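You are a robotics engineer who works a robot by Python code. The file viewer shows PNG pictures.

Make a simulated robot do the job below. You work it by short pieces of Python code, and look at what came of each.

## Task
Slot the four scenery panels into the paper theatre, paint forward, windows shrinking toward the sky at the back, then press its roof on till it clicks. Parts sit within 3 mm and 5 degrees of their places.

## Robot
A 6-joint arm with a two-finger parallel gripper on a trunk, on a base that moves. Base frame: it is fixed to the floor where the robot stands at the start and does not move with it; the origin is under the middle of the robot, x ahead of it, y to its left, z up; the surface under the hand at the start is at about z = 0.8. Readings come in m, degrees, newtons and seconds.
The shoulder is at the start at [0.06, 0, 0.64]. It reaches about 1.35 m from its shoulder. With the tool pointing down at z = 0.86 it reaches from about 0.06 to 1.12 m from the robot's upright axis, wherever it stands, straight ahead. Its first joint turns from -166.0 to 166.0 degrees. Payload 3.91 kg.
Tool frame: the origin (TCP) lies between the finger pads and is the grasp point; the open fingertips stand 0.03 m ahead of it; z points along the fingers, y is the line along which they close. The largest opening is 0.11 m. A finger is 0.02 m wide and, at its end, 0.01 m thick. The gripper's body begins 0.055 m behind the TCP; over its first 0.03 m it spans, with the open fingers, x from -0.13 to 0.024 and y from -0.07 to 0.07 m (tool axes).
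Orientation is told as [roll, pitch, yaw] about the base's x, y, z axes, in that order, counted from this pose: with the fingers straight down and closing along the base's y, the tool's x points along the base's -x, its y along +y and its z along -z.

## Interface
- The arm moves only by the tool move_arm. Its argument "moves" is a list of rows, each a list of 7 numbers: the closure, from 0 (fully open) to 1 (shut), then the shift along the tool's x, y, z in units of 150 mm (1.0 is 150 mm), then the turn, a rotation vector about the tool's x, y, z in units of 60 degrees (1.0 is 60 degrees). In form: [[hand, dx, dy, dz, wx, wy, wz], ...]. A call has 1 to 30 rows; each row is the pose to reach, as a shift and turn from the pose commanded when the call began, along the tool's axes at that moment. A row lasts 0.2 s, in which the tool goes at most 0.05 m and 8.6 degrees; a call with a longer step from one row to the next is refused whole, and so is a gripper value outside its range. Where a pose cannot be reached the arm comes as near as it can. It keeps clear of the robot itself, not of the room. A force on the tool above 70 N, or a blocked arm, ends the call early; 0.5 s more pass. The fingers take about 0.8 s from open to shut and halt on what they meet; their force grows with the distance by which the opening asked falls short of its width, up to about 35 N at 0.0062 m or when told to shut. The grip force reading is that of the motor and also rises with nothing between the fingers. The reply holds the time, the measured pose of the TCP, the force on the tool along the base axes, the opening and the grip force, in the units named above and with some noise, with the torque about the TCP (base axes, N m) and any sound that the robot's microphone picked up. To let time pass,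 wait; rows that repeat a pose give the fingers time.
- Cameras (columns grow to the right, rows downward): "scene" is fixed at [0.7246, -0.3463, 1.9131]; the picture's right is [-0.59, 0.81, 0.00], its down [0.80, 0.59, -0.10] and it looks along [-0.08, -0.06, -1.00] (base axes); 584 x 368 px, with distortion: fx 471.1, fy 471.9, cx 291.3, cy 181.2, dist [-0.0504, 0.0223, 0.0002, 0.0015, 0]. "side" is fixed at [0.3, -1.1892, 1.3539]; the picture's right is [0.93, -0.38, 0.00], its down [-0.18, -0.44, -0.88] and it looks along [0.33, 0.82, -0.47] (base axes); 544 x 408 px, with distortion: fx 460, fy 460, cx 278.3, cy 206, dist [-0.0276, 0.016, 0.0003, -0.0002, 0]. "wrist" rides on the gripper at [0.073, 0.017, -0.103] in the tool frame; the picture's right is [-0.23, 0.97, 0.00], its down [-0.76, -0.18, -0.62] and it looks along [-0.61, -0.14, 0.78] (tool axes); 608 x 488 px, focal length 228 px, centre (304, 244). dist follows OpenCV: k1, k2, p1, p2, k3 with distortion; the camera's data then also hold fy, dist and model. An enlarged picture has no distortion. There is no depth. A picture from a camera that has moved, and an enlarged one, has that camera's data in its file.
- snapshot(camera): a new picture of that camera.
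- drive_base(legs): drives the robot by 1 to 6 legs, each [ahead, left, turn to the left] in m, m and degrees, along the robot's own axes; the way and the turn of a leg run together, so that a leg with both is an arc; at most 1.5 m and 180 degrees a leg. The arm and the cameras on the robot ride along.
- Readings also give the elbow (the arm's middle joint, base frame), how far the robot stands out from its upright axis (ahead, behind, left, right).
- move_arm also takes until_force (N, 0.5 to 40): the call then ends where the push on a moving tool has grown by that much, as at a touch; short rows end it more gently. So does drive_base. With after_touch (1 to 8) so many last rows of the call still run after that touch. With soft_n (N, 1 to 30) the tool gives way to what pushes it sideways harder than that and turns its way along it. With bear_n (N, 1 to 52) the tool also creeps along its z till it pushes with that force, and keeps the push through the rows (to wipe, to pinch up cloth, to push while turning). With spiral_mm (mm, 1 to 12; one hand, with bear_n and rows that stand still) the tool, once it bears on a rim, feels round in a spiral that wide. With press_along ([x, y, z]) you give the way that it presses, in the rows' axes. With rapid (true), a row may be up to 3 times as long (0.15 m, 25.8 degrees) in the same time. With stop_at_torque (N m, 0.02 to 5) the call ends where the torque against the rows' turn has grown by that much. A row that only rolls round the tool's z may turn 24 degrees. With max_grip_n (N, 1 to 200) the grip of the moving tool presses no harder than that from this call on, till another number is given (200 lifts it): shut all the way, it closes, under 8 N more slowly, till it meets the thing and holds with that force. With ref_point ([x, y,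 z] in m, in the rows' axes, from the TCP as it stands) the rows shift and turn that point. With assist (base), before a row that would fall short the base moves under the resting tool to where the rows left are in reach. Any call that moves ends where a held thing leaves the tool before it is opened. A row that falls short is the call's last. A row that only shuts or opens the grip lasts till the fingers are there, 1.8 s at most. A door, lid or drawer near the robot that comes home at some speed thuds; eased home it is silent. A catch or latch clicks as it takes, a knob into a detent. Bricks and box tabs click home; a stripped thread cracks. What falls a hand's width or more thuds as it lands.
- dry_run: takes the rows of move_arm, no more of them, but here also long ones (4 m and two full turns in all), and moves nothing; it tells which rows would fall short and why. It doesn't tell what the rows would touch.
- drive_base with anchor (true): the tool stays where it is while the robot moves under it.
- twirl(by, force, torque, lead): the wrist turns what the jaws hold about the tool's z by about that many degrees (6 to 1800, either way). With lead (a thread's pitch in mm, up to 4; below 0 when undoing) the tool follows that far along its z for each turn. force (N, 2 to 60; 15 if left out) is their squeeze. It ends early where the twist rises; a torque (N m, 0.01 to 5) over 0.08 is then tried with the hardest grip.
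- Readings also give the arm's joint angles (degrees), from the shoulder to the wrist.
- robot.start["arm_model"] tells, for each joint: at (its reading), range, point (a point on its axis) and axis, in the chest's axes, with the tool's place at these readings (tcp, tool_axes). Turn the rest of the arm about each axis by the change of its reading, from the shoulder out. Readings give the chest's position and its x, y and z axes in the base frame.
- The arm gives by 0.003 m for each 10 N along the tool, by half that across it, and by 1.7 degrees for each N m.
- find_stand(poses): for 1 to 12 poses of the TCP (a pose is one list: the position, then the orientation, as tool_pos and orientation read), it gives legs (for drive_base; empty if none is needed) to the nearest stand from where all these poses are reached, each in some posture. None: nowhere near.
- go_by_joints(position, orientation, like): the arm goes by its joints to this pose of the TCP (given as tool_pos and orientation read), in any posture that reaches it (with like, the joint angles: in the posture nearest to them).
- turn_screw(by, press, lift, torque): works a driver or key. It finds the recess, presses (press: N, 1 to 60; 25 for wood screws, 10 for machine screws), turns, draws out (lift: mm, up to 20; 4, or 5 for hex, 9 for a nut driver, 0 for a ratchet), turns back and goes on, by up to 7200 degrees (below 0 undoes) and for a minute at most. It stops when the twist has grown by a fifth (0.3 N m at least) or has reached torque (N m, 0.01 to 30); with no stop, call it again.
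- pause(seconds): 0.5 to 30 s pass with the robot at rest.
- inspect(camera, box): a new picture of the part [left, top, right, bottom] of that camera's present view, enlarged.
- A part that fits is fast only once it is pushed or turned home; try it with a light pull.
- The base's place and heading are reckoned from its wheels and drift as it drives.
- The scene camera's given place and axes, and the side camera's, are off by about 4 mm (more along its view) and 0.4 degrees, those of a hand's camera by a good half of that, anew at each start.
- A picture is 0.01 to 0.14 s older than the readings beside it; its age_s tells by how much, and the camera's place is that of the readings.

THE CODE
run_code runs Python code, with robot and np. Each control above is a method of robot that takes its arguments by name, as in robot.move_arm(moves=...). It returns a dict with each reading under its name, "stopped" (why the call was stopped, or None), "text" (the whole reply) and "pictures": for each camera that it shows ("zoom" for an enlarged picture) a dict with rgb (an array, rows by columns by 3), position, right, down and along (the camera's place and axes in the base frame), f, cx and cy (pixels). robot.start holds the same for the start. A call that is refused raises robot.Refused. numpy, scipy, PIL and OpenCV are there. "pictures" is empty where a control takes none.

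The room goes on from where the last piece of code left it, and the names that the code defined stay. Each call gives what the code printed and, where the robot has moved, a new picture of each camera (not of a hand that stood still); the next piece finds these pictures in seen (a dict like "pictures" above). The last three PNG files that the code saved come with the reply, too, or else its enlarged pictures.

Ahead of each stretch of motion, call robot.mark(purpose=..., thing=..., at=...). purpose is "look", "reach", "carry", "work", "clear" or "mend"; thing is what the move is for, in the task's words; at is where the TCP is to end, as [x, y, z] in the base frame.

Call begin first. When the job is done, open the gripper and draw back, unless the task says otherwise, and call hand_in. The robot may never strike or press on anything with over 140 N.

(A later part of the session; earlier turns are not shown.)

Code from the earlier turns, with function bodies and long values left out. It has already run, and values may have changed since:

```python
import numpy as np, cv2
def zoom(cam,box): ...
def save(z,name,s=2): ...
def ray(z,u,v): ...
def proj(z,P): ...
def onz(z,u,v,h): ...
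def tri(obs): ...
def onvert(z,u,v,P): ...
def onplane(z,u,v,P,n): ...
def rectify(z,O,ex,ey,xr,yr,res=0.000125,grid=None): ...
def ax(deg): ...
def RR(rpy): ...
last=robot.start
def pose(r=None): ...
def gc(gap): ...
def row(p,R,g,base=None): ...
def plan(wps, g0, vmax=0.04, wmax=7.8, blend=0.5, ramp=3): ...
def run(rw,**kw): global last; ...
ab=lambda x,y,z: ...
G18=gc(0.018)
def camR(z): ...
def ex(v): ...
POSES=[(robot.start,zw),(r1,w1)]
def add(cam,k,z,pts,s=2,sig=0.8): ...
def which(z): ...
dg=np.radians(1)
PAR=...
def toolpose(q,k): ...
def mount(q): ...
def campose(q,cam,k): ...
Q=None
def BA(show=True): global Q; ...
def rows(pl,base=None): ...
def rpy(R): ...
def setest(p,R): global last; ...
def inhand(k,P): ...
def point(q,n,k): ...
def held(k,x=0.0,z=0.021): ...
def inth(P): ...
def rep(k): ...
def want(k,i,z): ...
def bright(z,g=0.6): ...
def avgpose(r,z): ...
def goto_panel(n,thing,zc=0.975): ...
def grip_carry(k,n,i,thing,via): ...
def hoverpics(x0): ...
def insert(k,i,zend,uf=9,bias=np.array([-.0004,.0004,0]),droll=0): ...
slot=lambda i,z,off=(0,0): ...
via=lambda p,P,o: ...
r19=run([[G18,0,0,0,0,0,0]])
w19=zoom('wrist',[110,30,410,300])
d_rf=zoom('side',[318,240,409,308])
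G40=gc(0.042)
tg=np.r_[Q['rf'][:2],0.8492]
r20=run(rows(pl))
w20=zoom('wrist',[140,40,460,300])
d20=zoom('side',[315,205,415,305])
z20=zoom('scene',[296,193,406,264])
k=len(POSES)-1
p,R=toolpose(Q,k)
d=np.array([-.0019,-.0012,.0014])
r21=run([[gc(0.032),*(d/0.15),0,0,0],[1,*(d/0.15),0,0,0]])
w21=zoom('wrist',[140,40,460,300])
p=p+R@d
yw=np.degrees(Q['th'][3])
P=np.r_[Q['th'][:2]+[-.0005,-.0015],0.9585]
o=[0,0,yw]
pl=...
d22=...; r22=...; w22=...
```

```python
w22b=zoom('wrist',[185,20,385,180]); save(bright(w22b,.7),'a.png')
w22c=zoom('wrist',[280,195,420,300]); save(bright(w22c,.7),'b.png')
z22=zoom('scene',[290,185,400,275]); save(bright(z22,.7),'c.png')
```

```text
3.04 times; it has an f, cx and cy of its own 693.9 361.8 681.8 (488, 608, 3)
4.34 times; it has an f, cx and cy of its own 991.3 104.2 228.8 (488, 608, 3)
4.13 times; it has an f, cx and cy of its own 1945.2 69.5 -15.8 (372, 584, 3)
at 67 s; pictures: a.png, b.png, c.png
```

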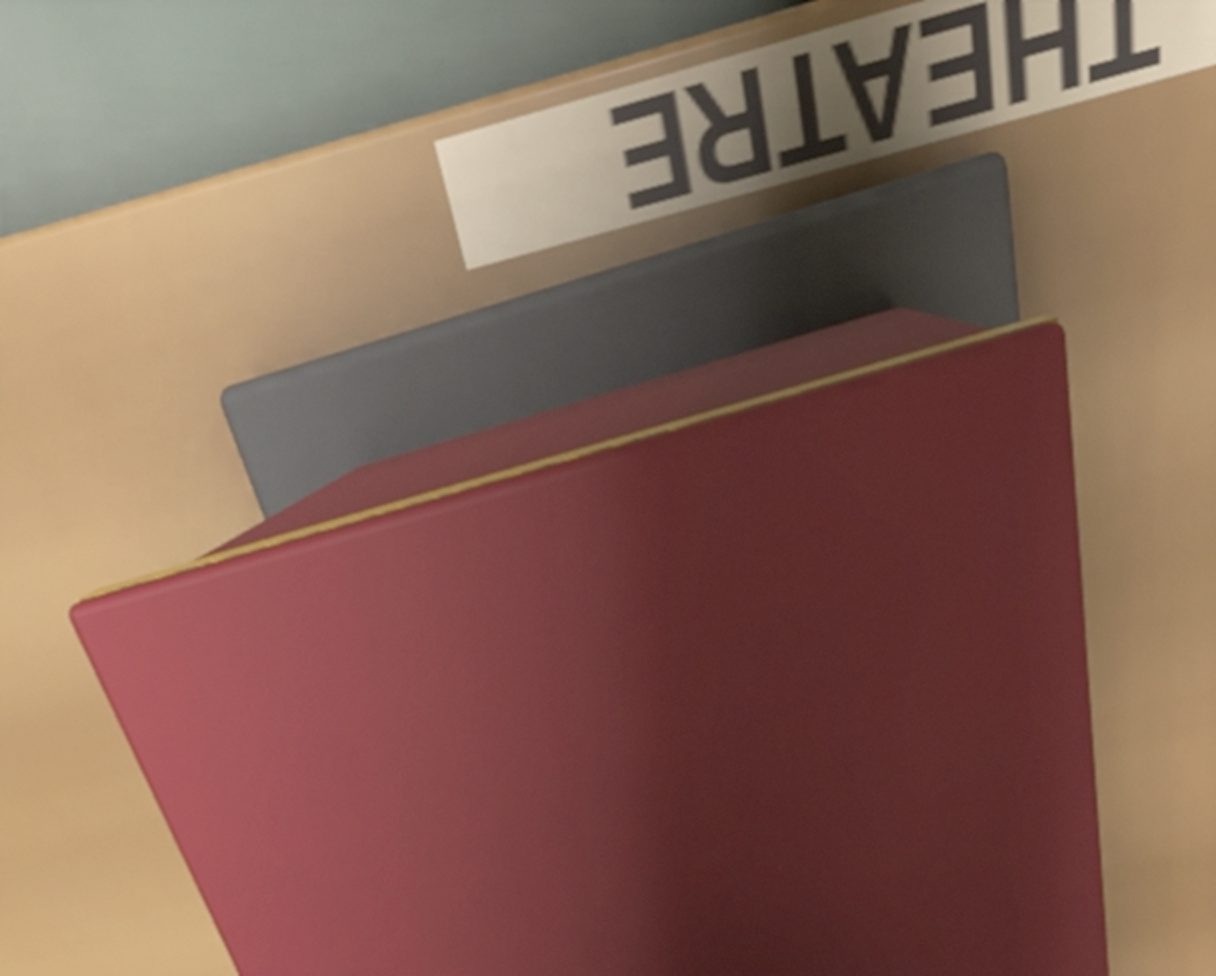

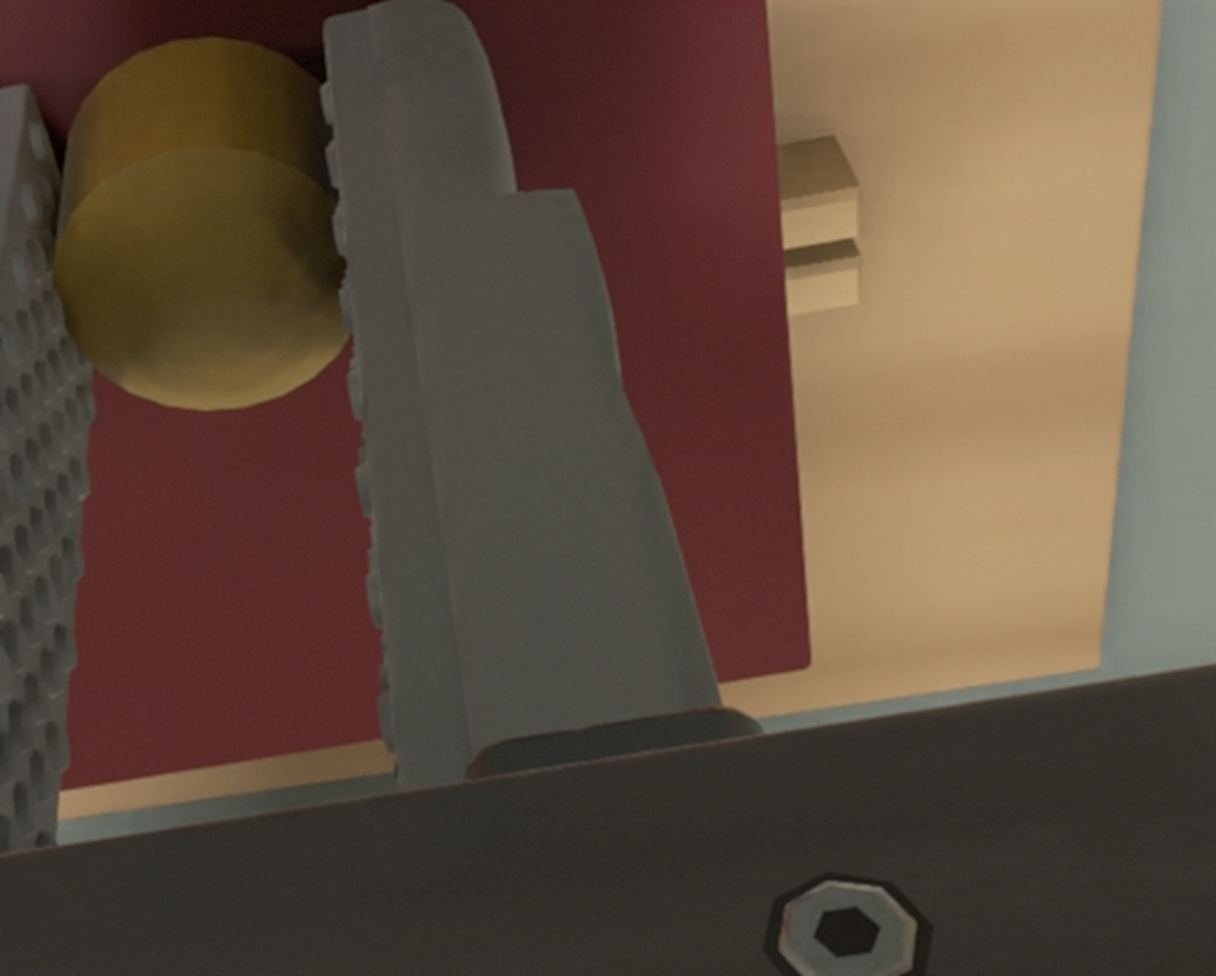

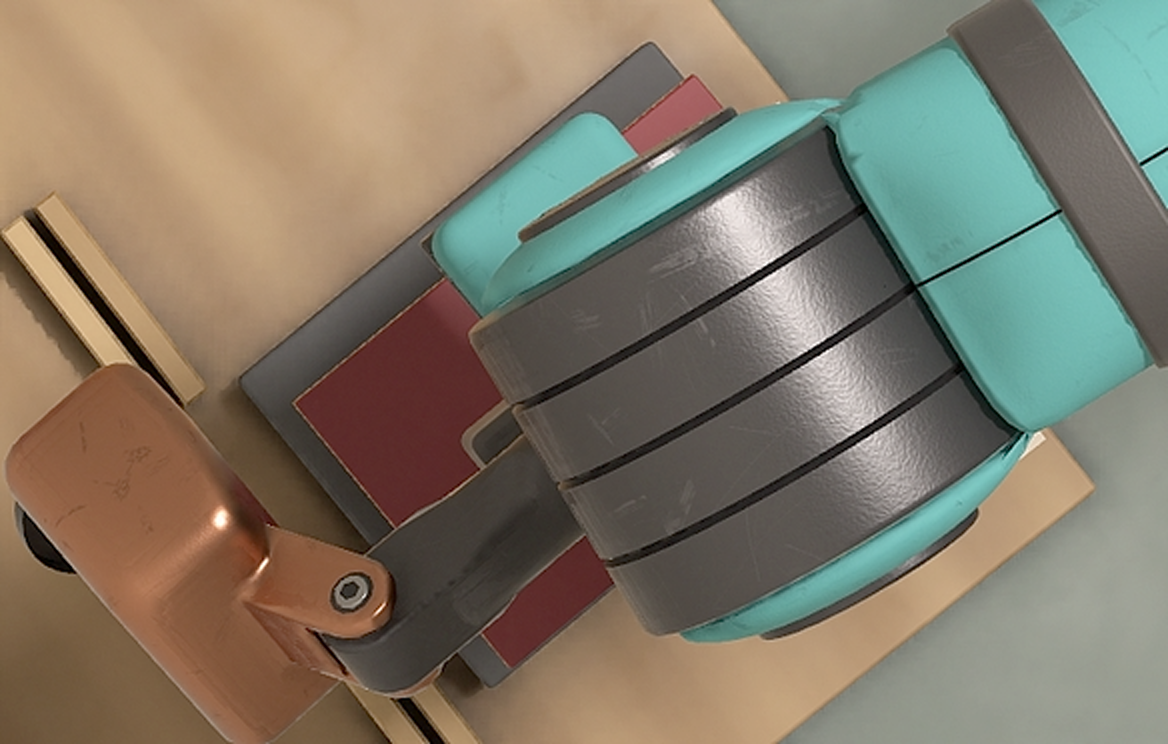

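```python
point1=point
def point(q,n,k):
    if n[:2]=='r_':
        p,R=toolpose(q,k); h=q['h%d'%k]
        loc=np.array([q['rf'][5]*(1 if n[2]=='n' else -1),q['rf'][4]*(1 if n[3]=='f' else -1),0])
        return p+R@(h[:3]+ex(h[3:])@loc)
    return point1(q,n,k)
POSES.append((r22,w22)); k=len(POSES)-1
PAR['h%d'%k]=(np.array([0,0,.032,0,0,0]),[.002,.0003,.002,.3*dg,1*dg,1*dg])
add('wrist',k,w22,{'lab_ff':(919,80),'lab_nf':(921,0)})
add('wrist',k,w22b,{'lab_nb':(434,141),'lab_fb':(468,270),'nb_b':(359,467),'nf_b':(899,307),'r_nb':(67,612),'r_nf':(1064,325)},sig=1)
add('wrist',k,w22c,{'r_ff':(811,667),'bd_ff':(1100,667)},sig=1)
add('side',k,d22,{'r_nf':(190,270),'r_ff':(823,237),'r_nb':(220,437),'r_fb':(897,403)},sig=1)
add('scene',k,z22,{'r_nb':(694,75),'r_fb':(295,404),'r_ff':(510,669)})
BA(False)
def repr_(k):
    c=[inth(point(Q,n,k)) for n in ['r_nb','r_nf','r_fb','r_ff']]; print(np.round(c,2),np.mean(c,0).round(2))
    print('tool',toolpose(Q,k)[0],rpy(toolpose(Q,k)[1]),Q['h%d'%k]); print('want',want(k,1.5,.945)[0],rpy(want(k,1.5,.945)[1]))
repr_(k); print(Q['th'])
```

```text
rms 0.513660920655901
  out ('wrist', 0, 'nf') [-2.355   0.2746]
  out ('side', 0, 'yel_lo') [0.6161 1.8341]
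  out ('wrist', 0, 'lab_fb') [ 2.0698 -0.465 ]
  out ('wrist', 2, 'blue_lo_b') [-0.4804 -2.1852]
  out ('wrist', 8, 'nf_b') [-1.9941 -0.0388]
[[-62.41 -43.48  15.35]
 [-62.38  41.13  15.64]
 [ 68.19 -43.52  15.3 ]
 [ 68.22  41.09  15.59]] [ 2.9  -1.2  15.47]
tool [ 0.6616 -0.25    0.9584] [  0.2711   0.0269 -14.3153] [-0.0015 -0.      0.0322  0.0013 -0.0001 -0.0011]
want [ 0.6591 -0.248   0.945 ] [  0.0746   0.0047 -14.2975]
[ 0.6606 -0.2484  0.9107 -0.2484  0.0618  0.0389  0.0854]
at 67 s; pictures: none, as the robot has not moved
```

```python
base=toolpose(Q,k); A,B=ax(np.degrees(Q['th'][3]))
zs=[0.9577,0.9565,0.955,0.953,0.951,0.949,0.947,0.945,0.9435]
r23=run([row(want(k,1.5,z)[0]+[.0003,0,0],ex(A*np.radians(0.1))@want(k,1.5,z)[1],1,base) for z in zs],until_force=5)
w23=zoom('wrist',[130,0,490,300]); save(bright(w23,.7),'a.png')
d23=zoom('side',[226,135,317,203]); save(bright(d23,.7),'b.png')
z23=zoom('scene',[290,185,400,275]); save(bright(z23,.7),'c.png')
```

```text
time: 69.4
tool_pos: [0.659, -0.2483, 0.9459]
orientation: [0.0, -0.2, -14.3]
wrist_force: [1.6, -4.3, -0.6]
moment: [-0.03, 0.08, 0.02]
finger_gap: 0.0209
finger_force: 35.2
joint angles: [22.5, 5.1, 0.0, 97.2, 0.0, 77.4, -8.2]
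joints allow a turn about the tool's z of: [180.0, -160.0]
robot x, y, heading: [0.0028, 0.0007, -0.1]
heard: snap
stopped in row 9: the force on the tool changed by as much as was asked; the commanded pose now lies on the row's line, as far along as the tool got
1.63 times; it has an f, cx and cy of its own 371.3 294.2 396.9 (488, 608, 3)
5.97 times; it has an f, cx and cy of its own 2746.1 312.5 425.7 (410, 544, 3)
4.13 times; it has an f, cx and cy of its own 1945.2 69.5 -15.8 (372, 584, 3)
at 69 s; pictures: scene, wrist, side, a.png, b.png, c.png
```

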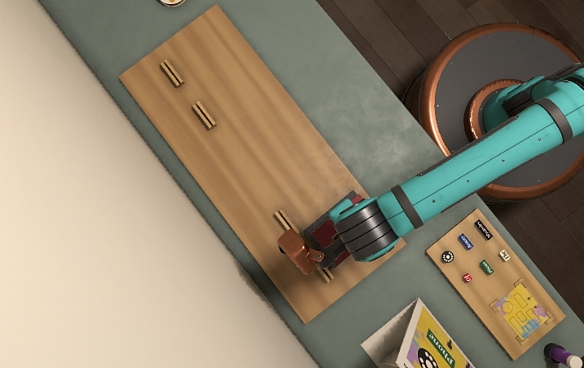

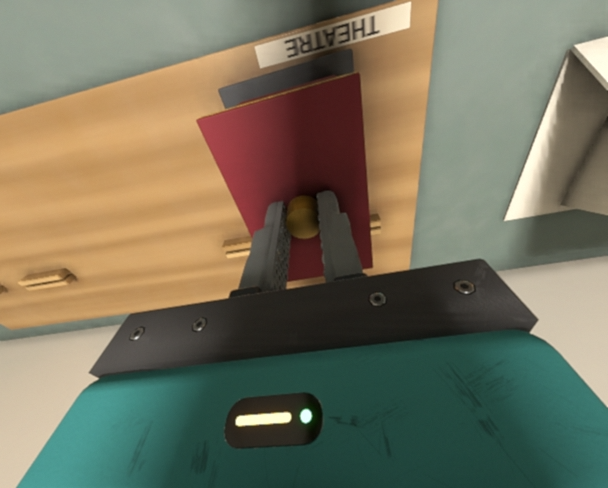

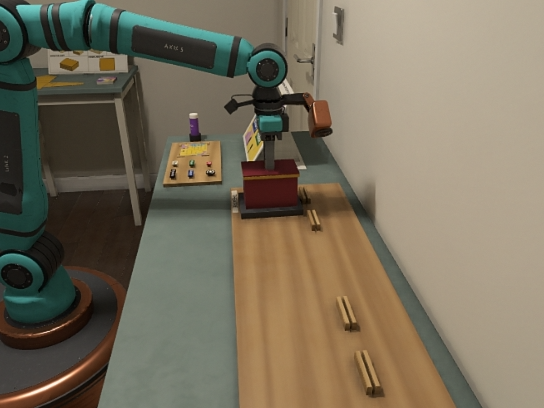

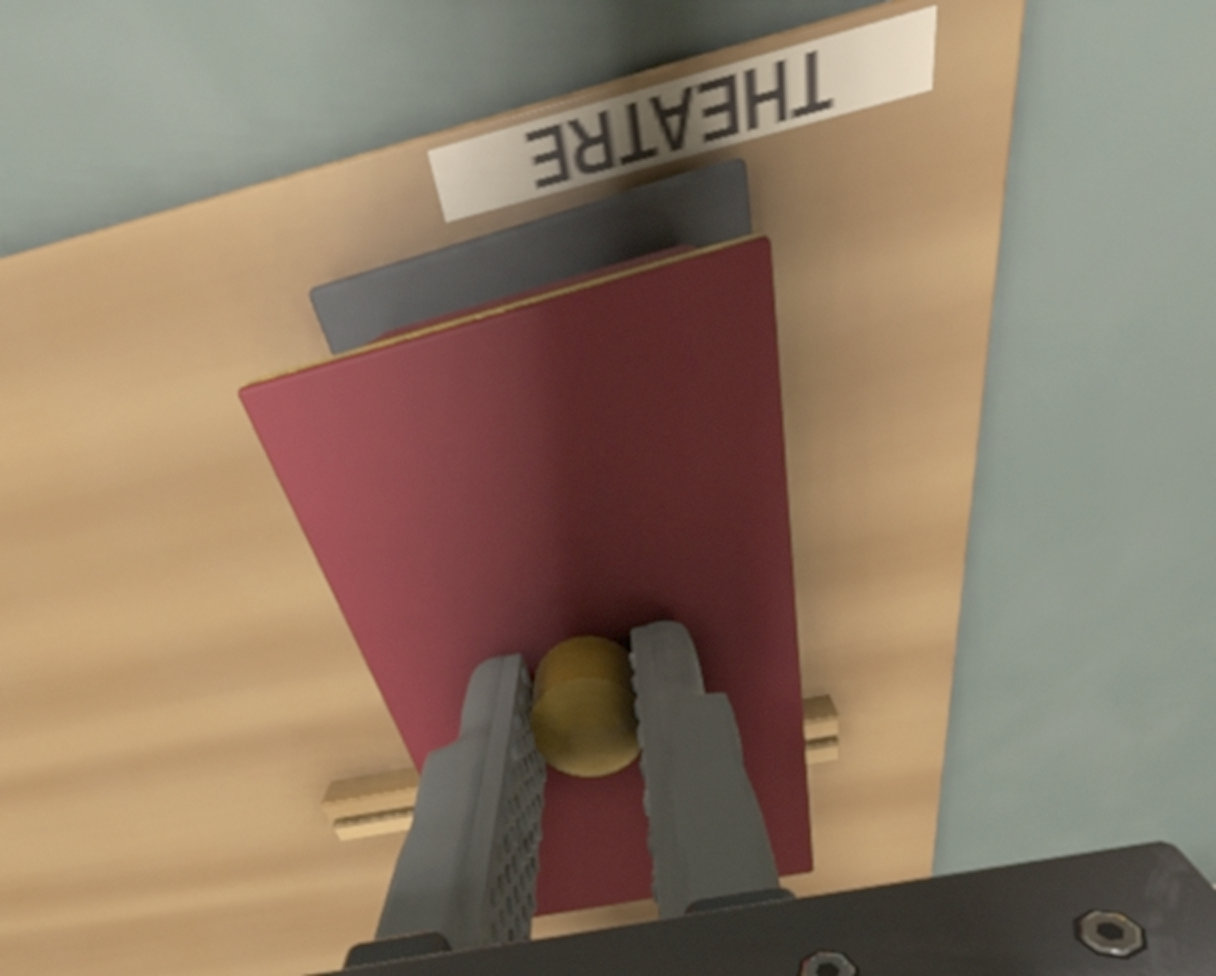

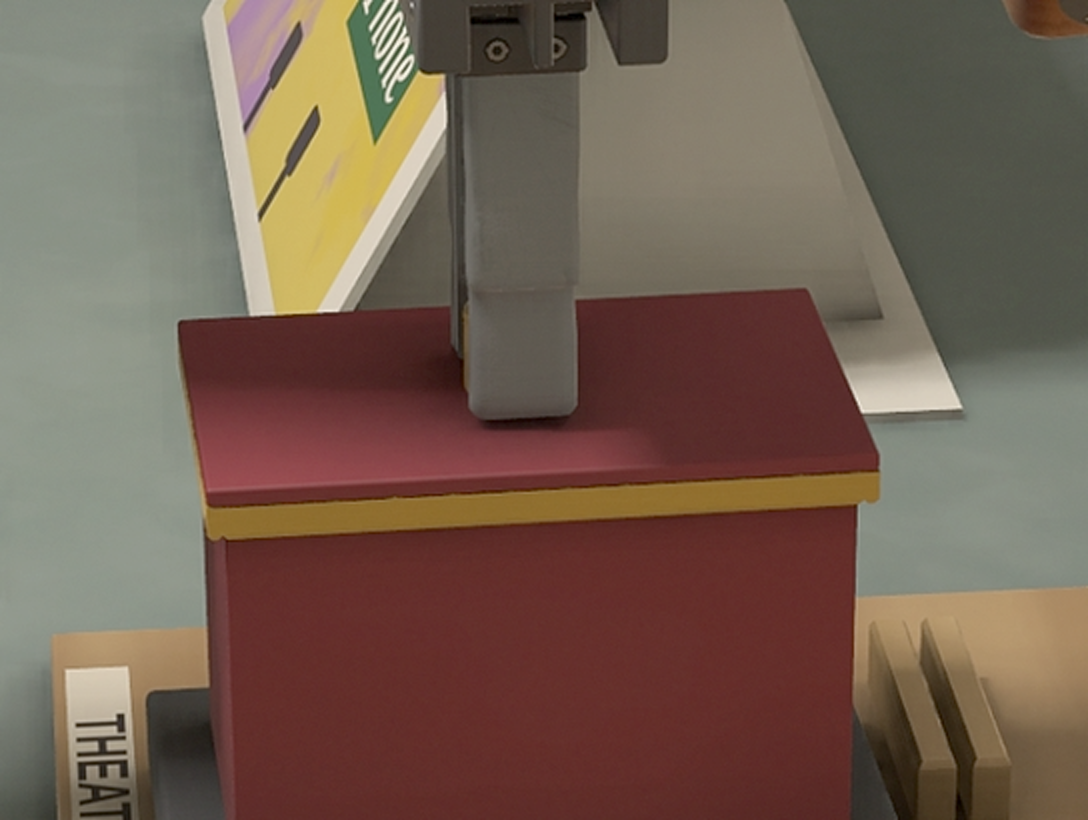

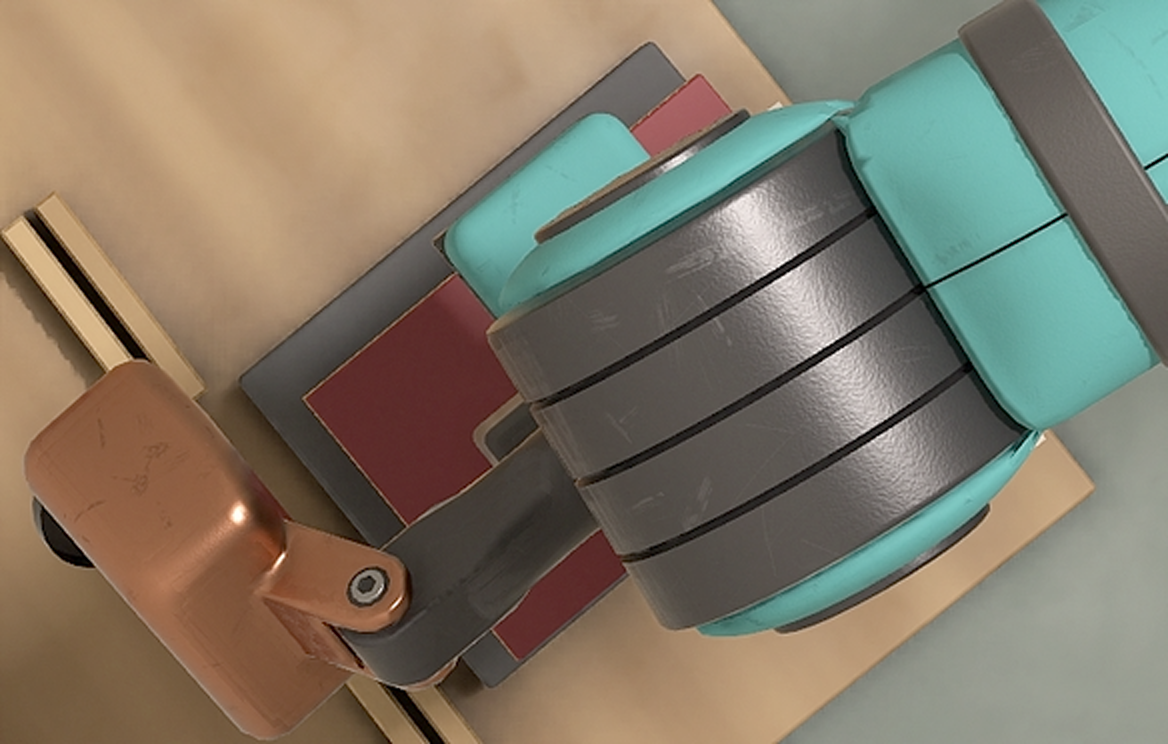

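```python
POSES.append((r23,w23)); k=len(POSES)-1
PAR['h%d'%k]=(Q['h%d'%(k-1)].copy(),[.0003,.0002,.0005,.2*dg,.3*dg,.3*dg])
add('wrist',k,w23,{'lab_ff':(933,88),'lab_nf':(937,5),'lab_nb':(427,152),'lab_fb':(446,223),'r_nb':(237,392),'r_nf':(771,238),'r_ff':(813,871)})
add('side',k,d23,{'r_nf':(177,322),'r_ff':(807,288),'r_nb':(205,490),'r_fb':(879,454)},sig=1)
add('scene',k,z23,{'r_nb':(700,74),'r_fb':(305,398),'r_ff':(517,660)})
BA(False); repr_(k)
robot.mark(purpose='work',thing='roof',at=[0.659,-0.2485,0.947])
p,R=toolpose(Q,k)
rw=[row(p+np.array([.00015,-.0004,0])*min(1,(i+1)/3)+[0,0,0.0003*(i+1)],R,1,(p,R)) for i in range(8)]
r24=run(rw,until_force=2.2)
d24=zoom('side',[226,135,317,203]); save(bright(d24,.7),'b.png')
```

```text
rms 0.5099965009719358
  out ('wrist', 0, 'nf') [-2.3229  0.2833]
  out ('side', 0, 'yel_lo') [0.6135 1.8389]
  out ('wrist', 0, 'lab_fb') [ 2.0968 -0.4338]
  out ('wrist', 2, 'blue_lo_b') [-0.4874 -2.1899]
  out ('wrist', 8, 'nf_b') [-2.0013 -0.0658]
[[-65.53 -42.19   3.82]
 [-65.35  42.42   3.59]
 [ 65.06 -42.47   4.05]
 [ 65.24  42.14   3.81]] [-0.15 -0.02  3.82]
tool [ 0.659  -0.2479  0.9465] [ -0.0265  -0.1596 -14.3496] [-0.0015 -0.      0.0321  0.0023  0.001   0.0001]
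want [ 0.6591 -0.248   0.945 ] [  0.1338  -0.0597 -14.2287]
time: 71.0
tool_pos: [0.6589, -0.2483, 0.9459]
orientation: [0.0, -0.2, -14.4]
wrist_force: [-1.2, -1.0, -1.2]
moment: [0.02, 0.1, -0.08]
finger_gap: 0.0209
finger_force: 35.2
joint angles: [22.5, 5.1, 0.0, 97.1, 0.0, 77.4, -8.2]
joints allow a turn about the tool's z of: [180.0, -160.0]
robot x, y, heading: [0.0028, 0.0008, -0.1]
stopped in row 5: the force on the tool changed by as much as was asked; the commanded pose now lies on the row's line, as far along as the tool got
5.97 times; it has an f, cx and cy of its own 2746.1 312.5 425.7 (410, 544, 3)
at 71 s; pictures: scene, wrist, side, b.png
```

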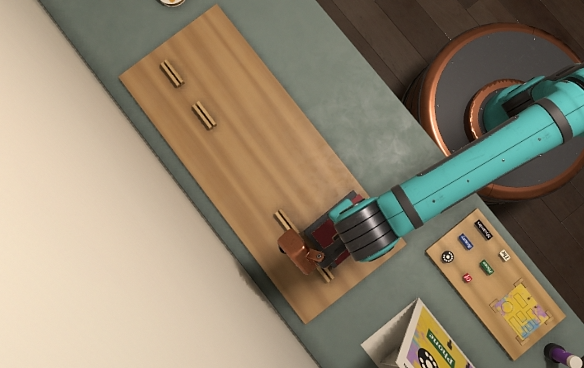

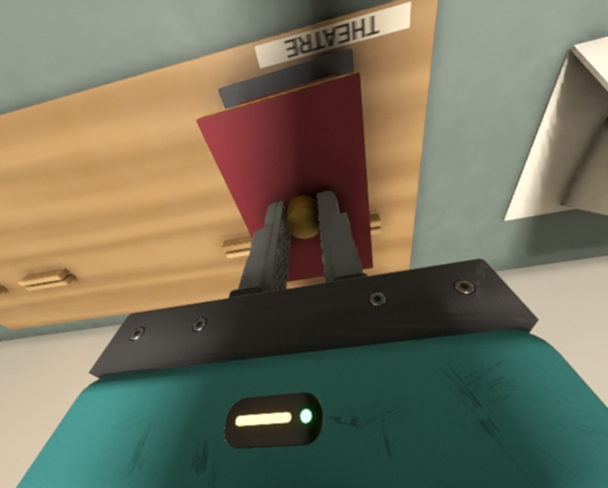

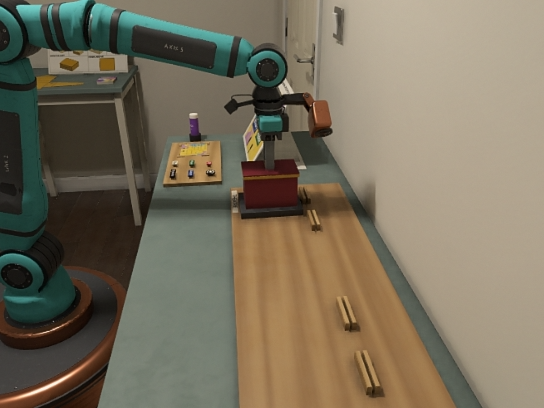

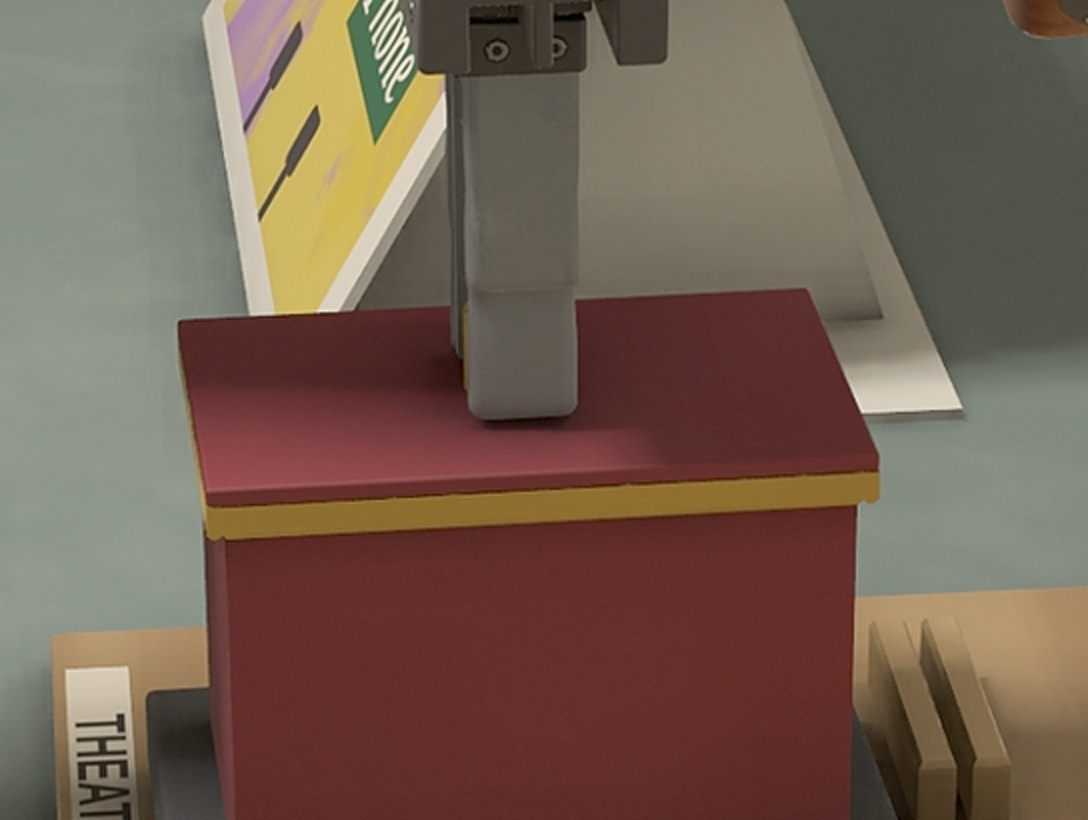

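```python
g=lambda z:cv2.cvtColor(z['rgb'],cv2.COLOR_RGB2GRAY).astype('f4')[215:285,80:460]
print('roof shift px',cv2.phaseCorrelate(g(d23),g(d24)))
p=np.array(last['tool_pos']); o=list(last['orientation'])
E=np.array([0.60,-0.19,1.07])
robot.mark(purpose='clear',thing='roof',at=[float(x) for x in E])
run([[gc(0.05),0,0,0,0,0,0]])
assert last['finger_gap']>0.04
p=np.array(last['tool_pos'])
r25=run(rows(plan([(np.r_[p[:2],1.015],o,gc(0.07)),(E,o,0)],gc(0.05),vmax=0.035,blend=0.5)))
d25=zoom('side',[226,150,317,222]); save(bright(d25,.7),'a.png')
z25=zoom('scene',[290,185,400,275]); save(bright(z25,.7),'b.png')
w25=zoom('wrist',[130,90,330,270]); save(bright(w25,.6),'c.png')
```

```text
roof shift px ((-0.07308668426838949, -0.04373779208277284), 0.9520757692969508)
time: 71.5
tool_pos: [0.6579, -0.2472, 0.9474]
orientation: [0.0, -0.1, -14.4]
wrist_force: [0.2, 0.5, 0.8]
mean force: [-0.58, 0.05, -0.41]
moment: [0.01, 0.03, 0.04]
finger_gap: 0.0505
finger_force: 0.1
joint angles: [22.5, 5.1, 0.0, 97.1, 0.1, 77.6, -8.2]
joints allow a turn about the tool's z of: [180.0, -160.0]
robot x, y, heading: [0.0028, 0.0008, -0.1]
time: 73.5
tool_pos: [0.6003, -0.19, 1.0702]
orientation: [-0.3, -0.4, -14.4]
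wrist_force: [0.5, -0.3, -0.6]
moment: [0.02, -0.02, 0.01]
finger_gap: 0.108
finger_force: 0.0
joint angles: [19.3, -2.5, 0.0, 92.9, -0.1, 89.0, -4.9]
joints allow a turn about the tool's z of: [170.0, -160.0]
robot x, y, heading: [0.0028, 0.0008, -0.1]
5.69 times; it has an f, cx and cy of its own 2615.7 310.8 318.5 (410, 544, 3)
4.13 times; it has an f, cx and cy of its own 1945.2 69.5 -15.8 (372, 584, 3)
2.71 times; it has an f, cx and cy of its own 618.8 504.6 417.5 (488, 608, 3)
at 74 s; pictures: scene, wrist, side, a.png, b.png, c.png
```

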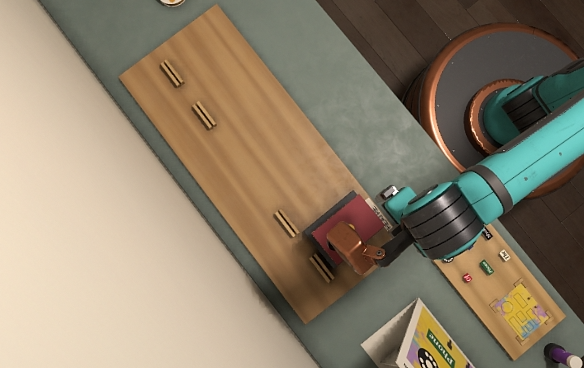

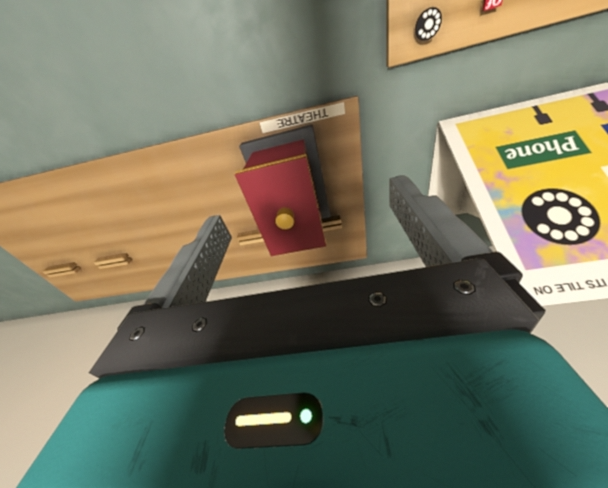

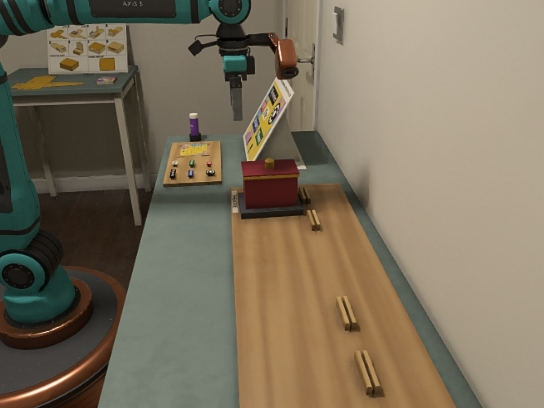

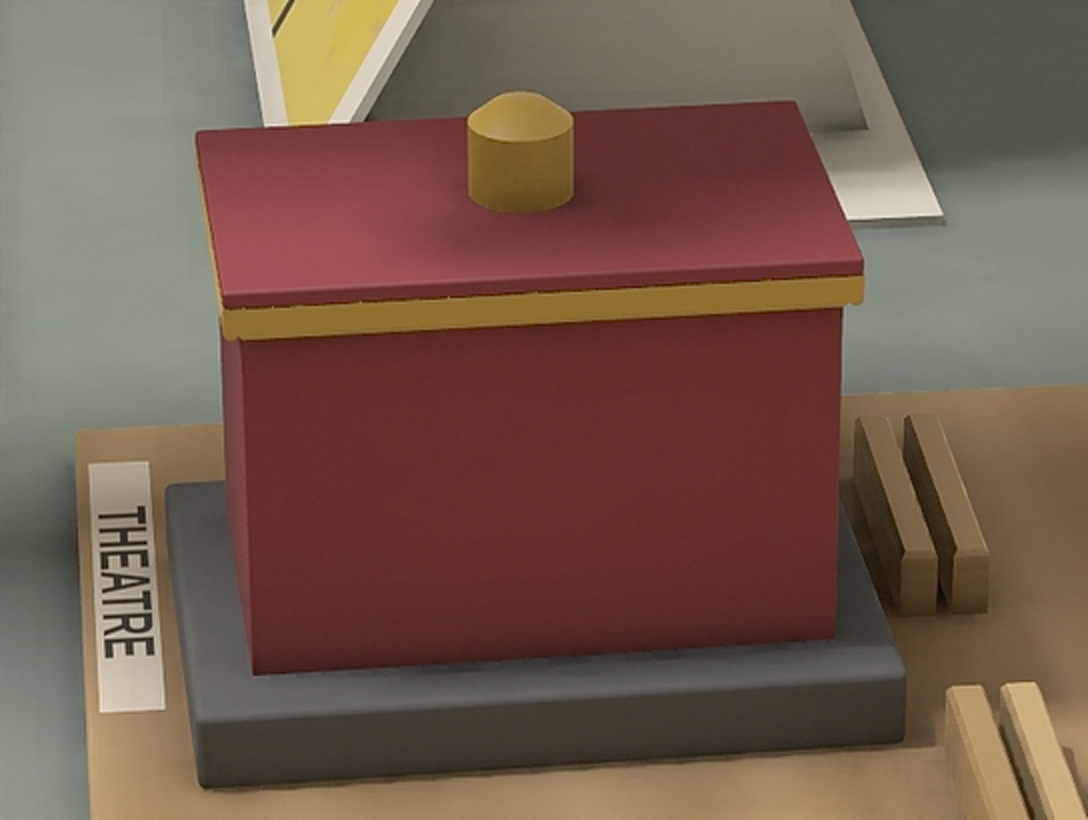

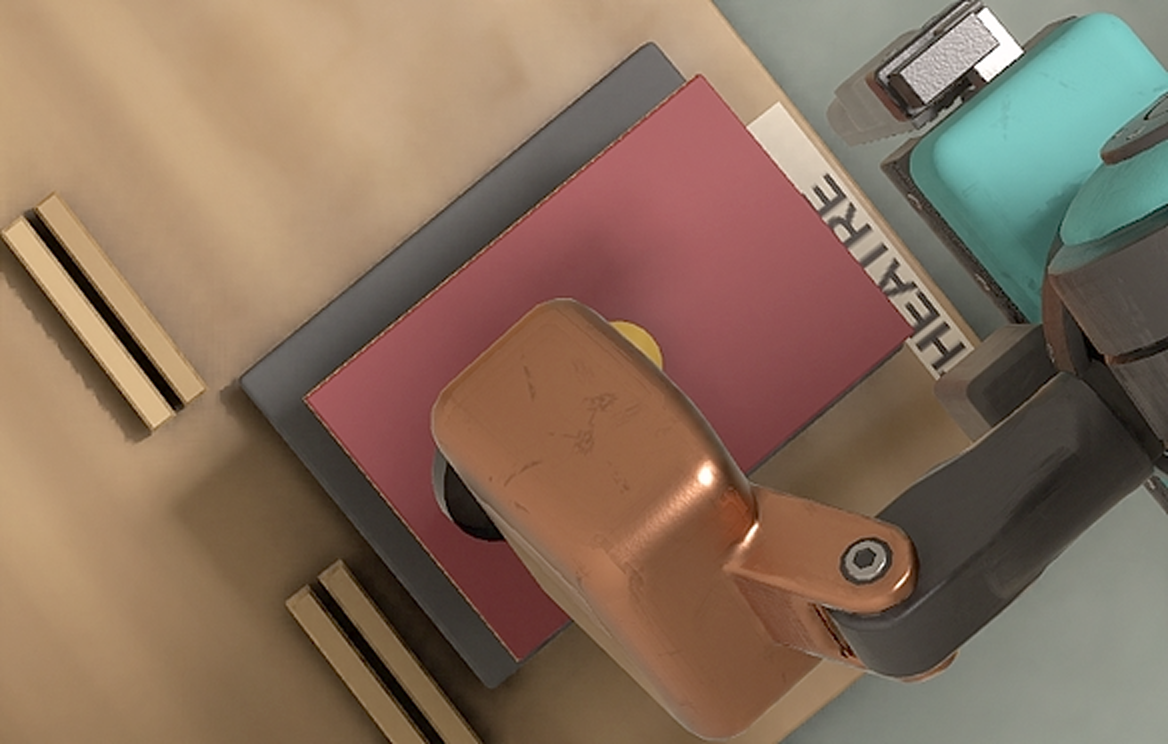

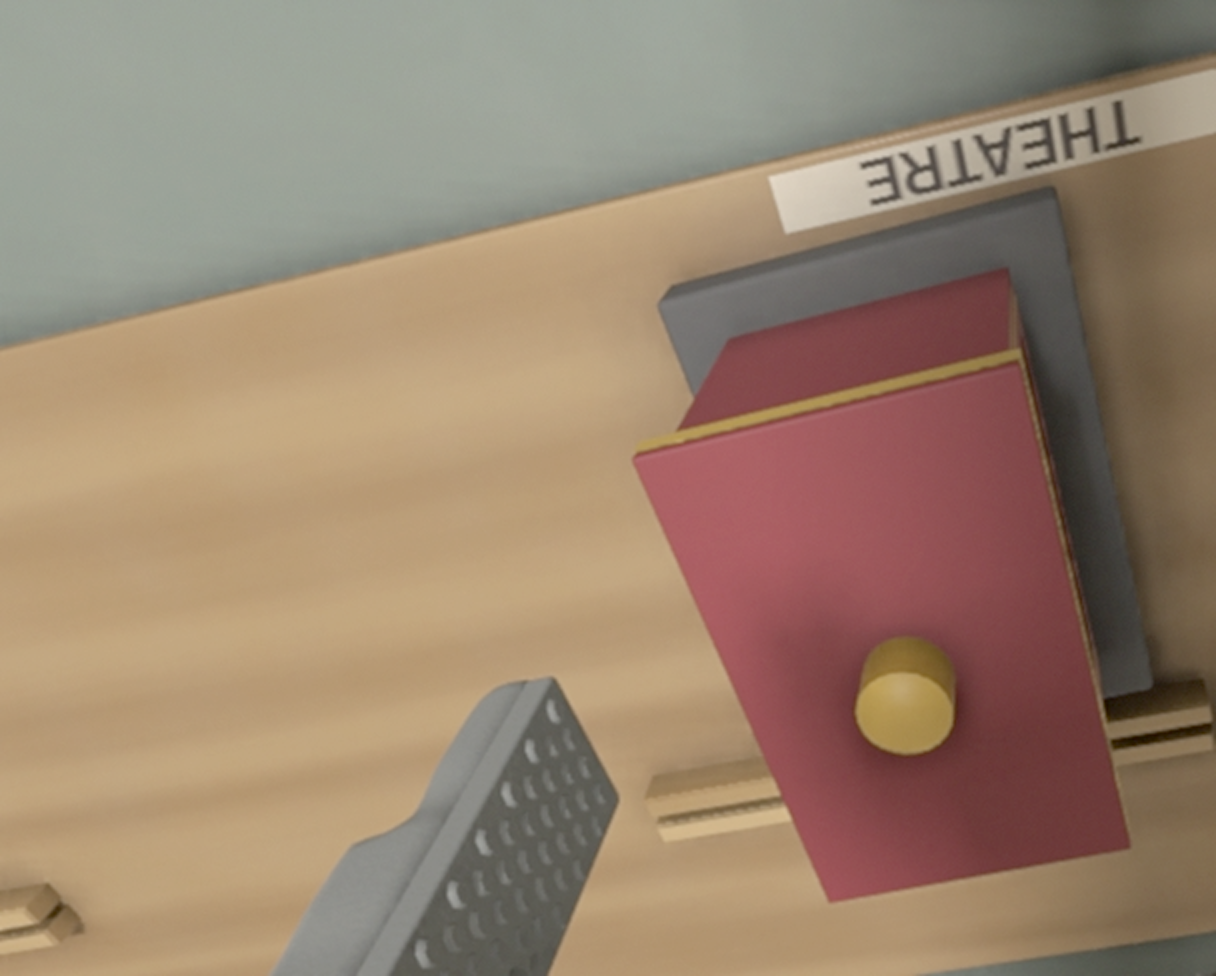

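Request:
hand_in()

```text
Handed in.
```

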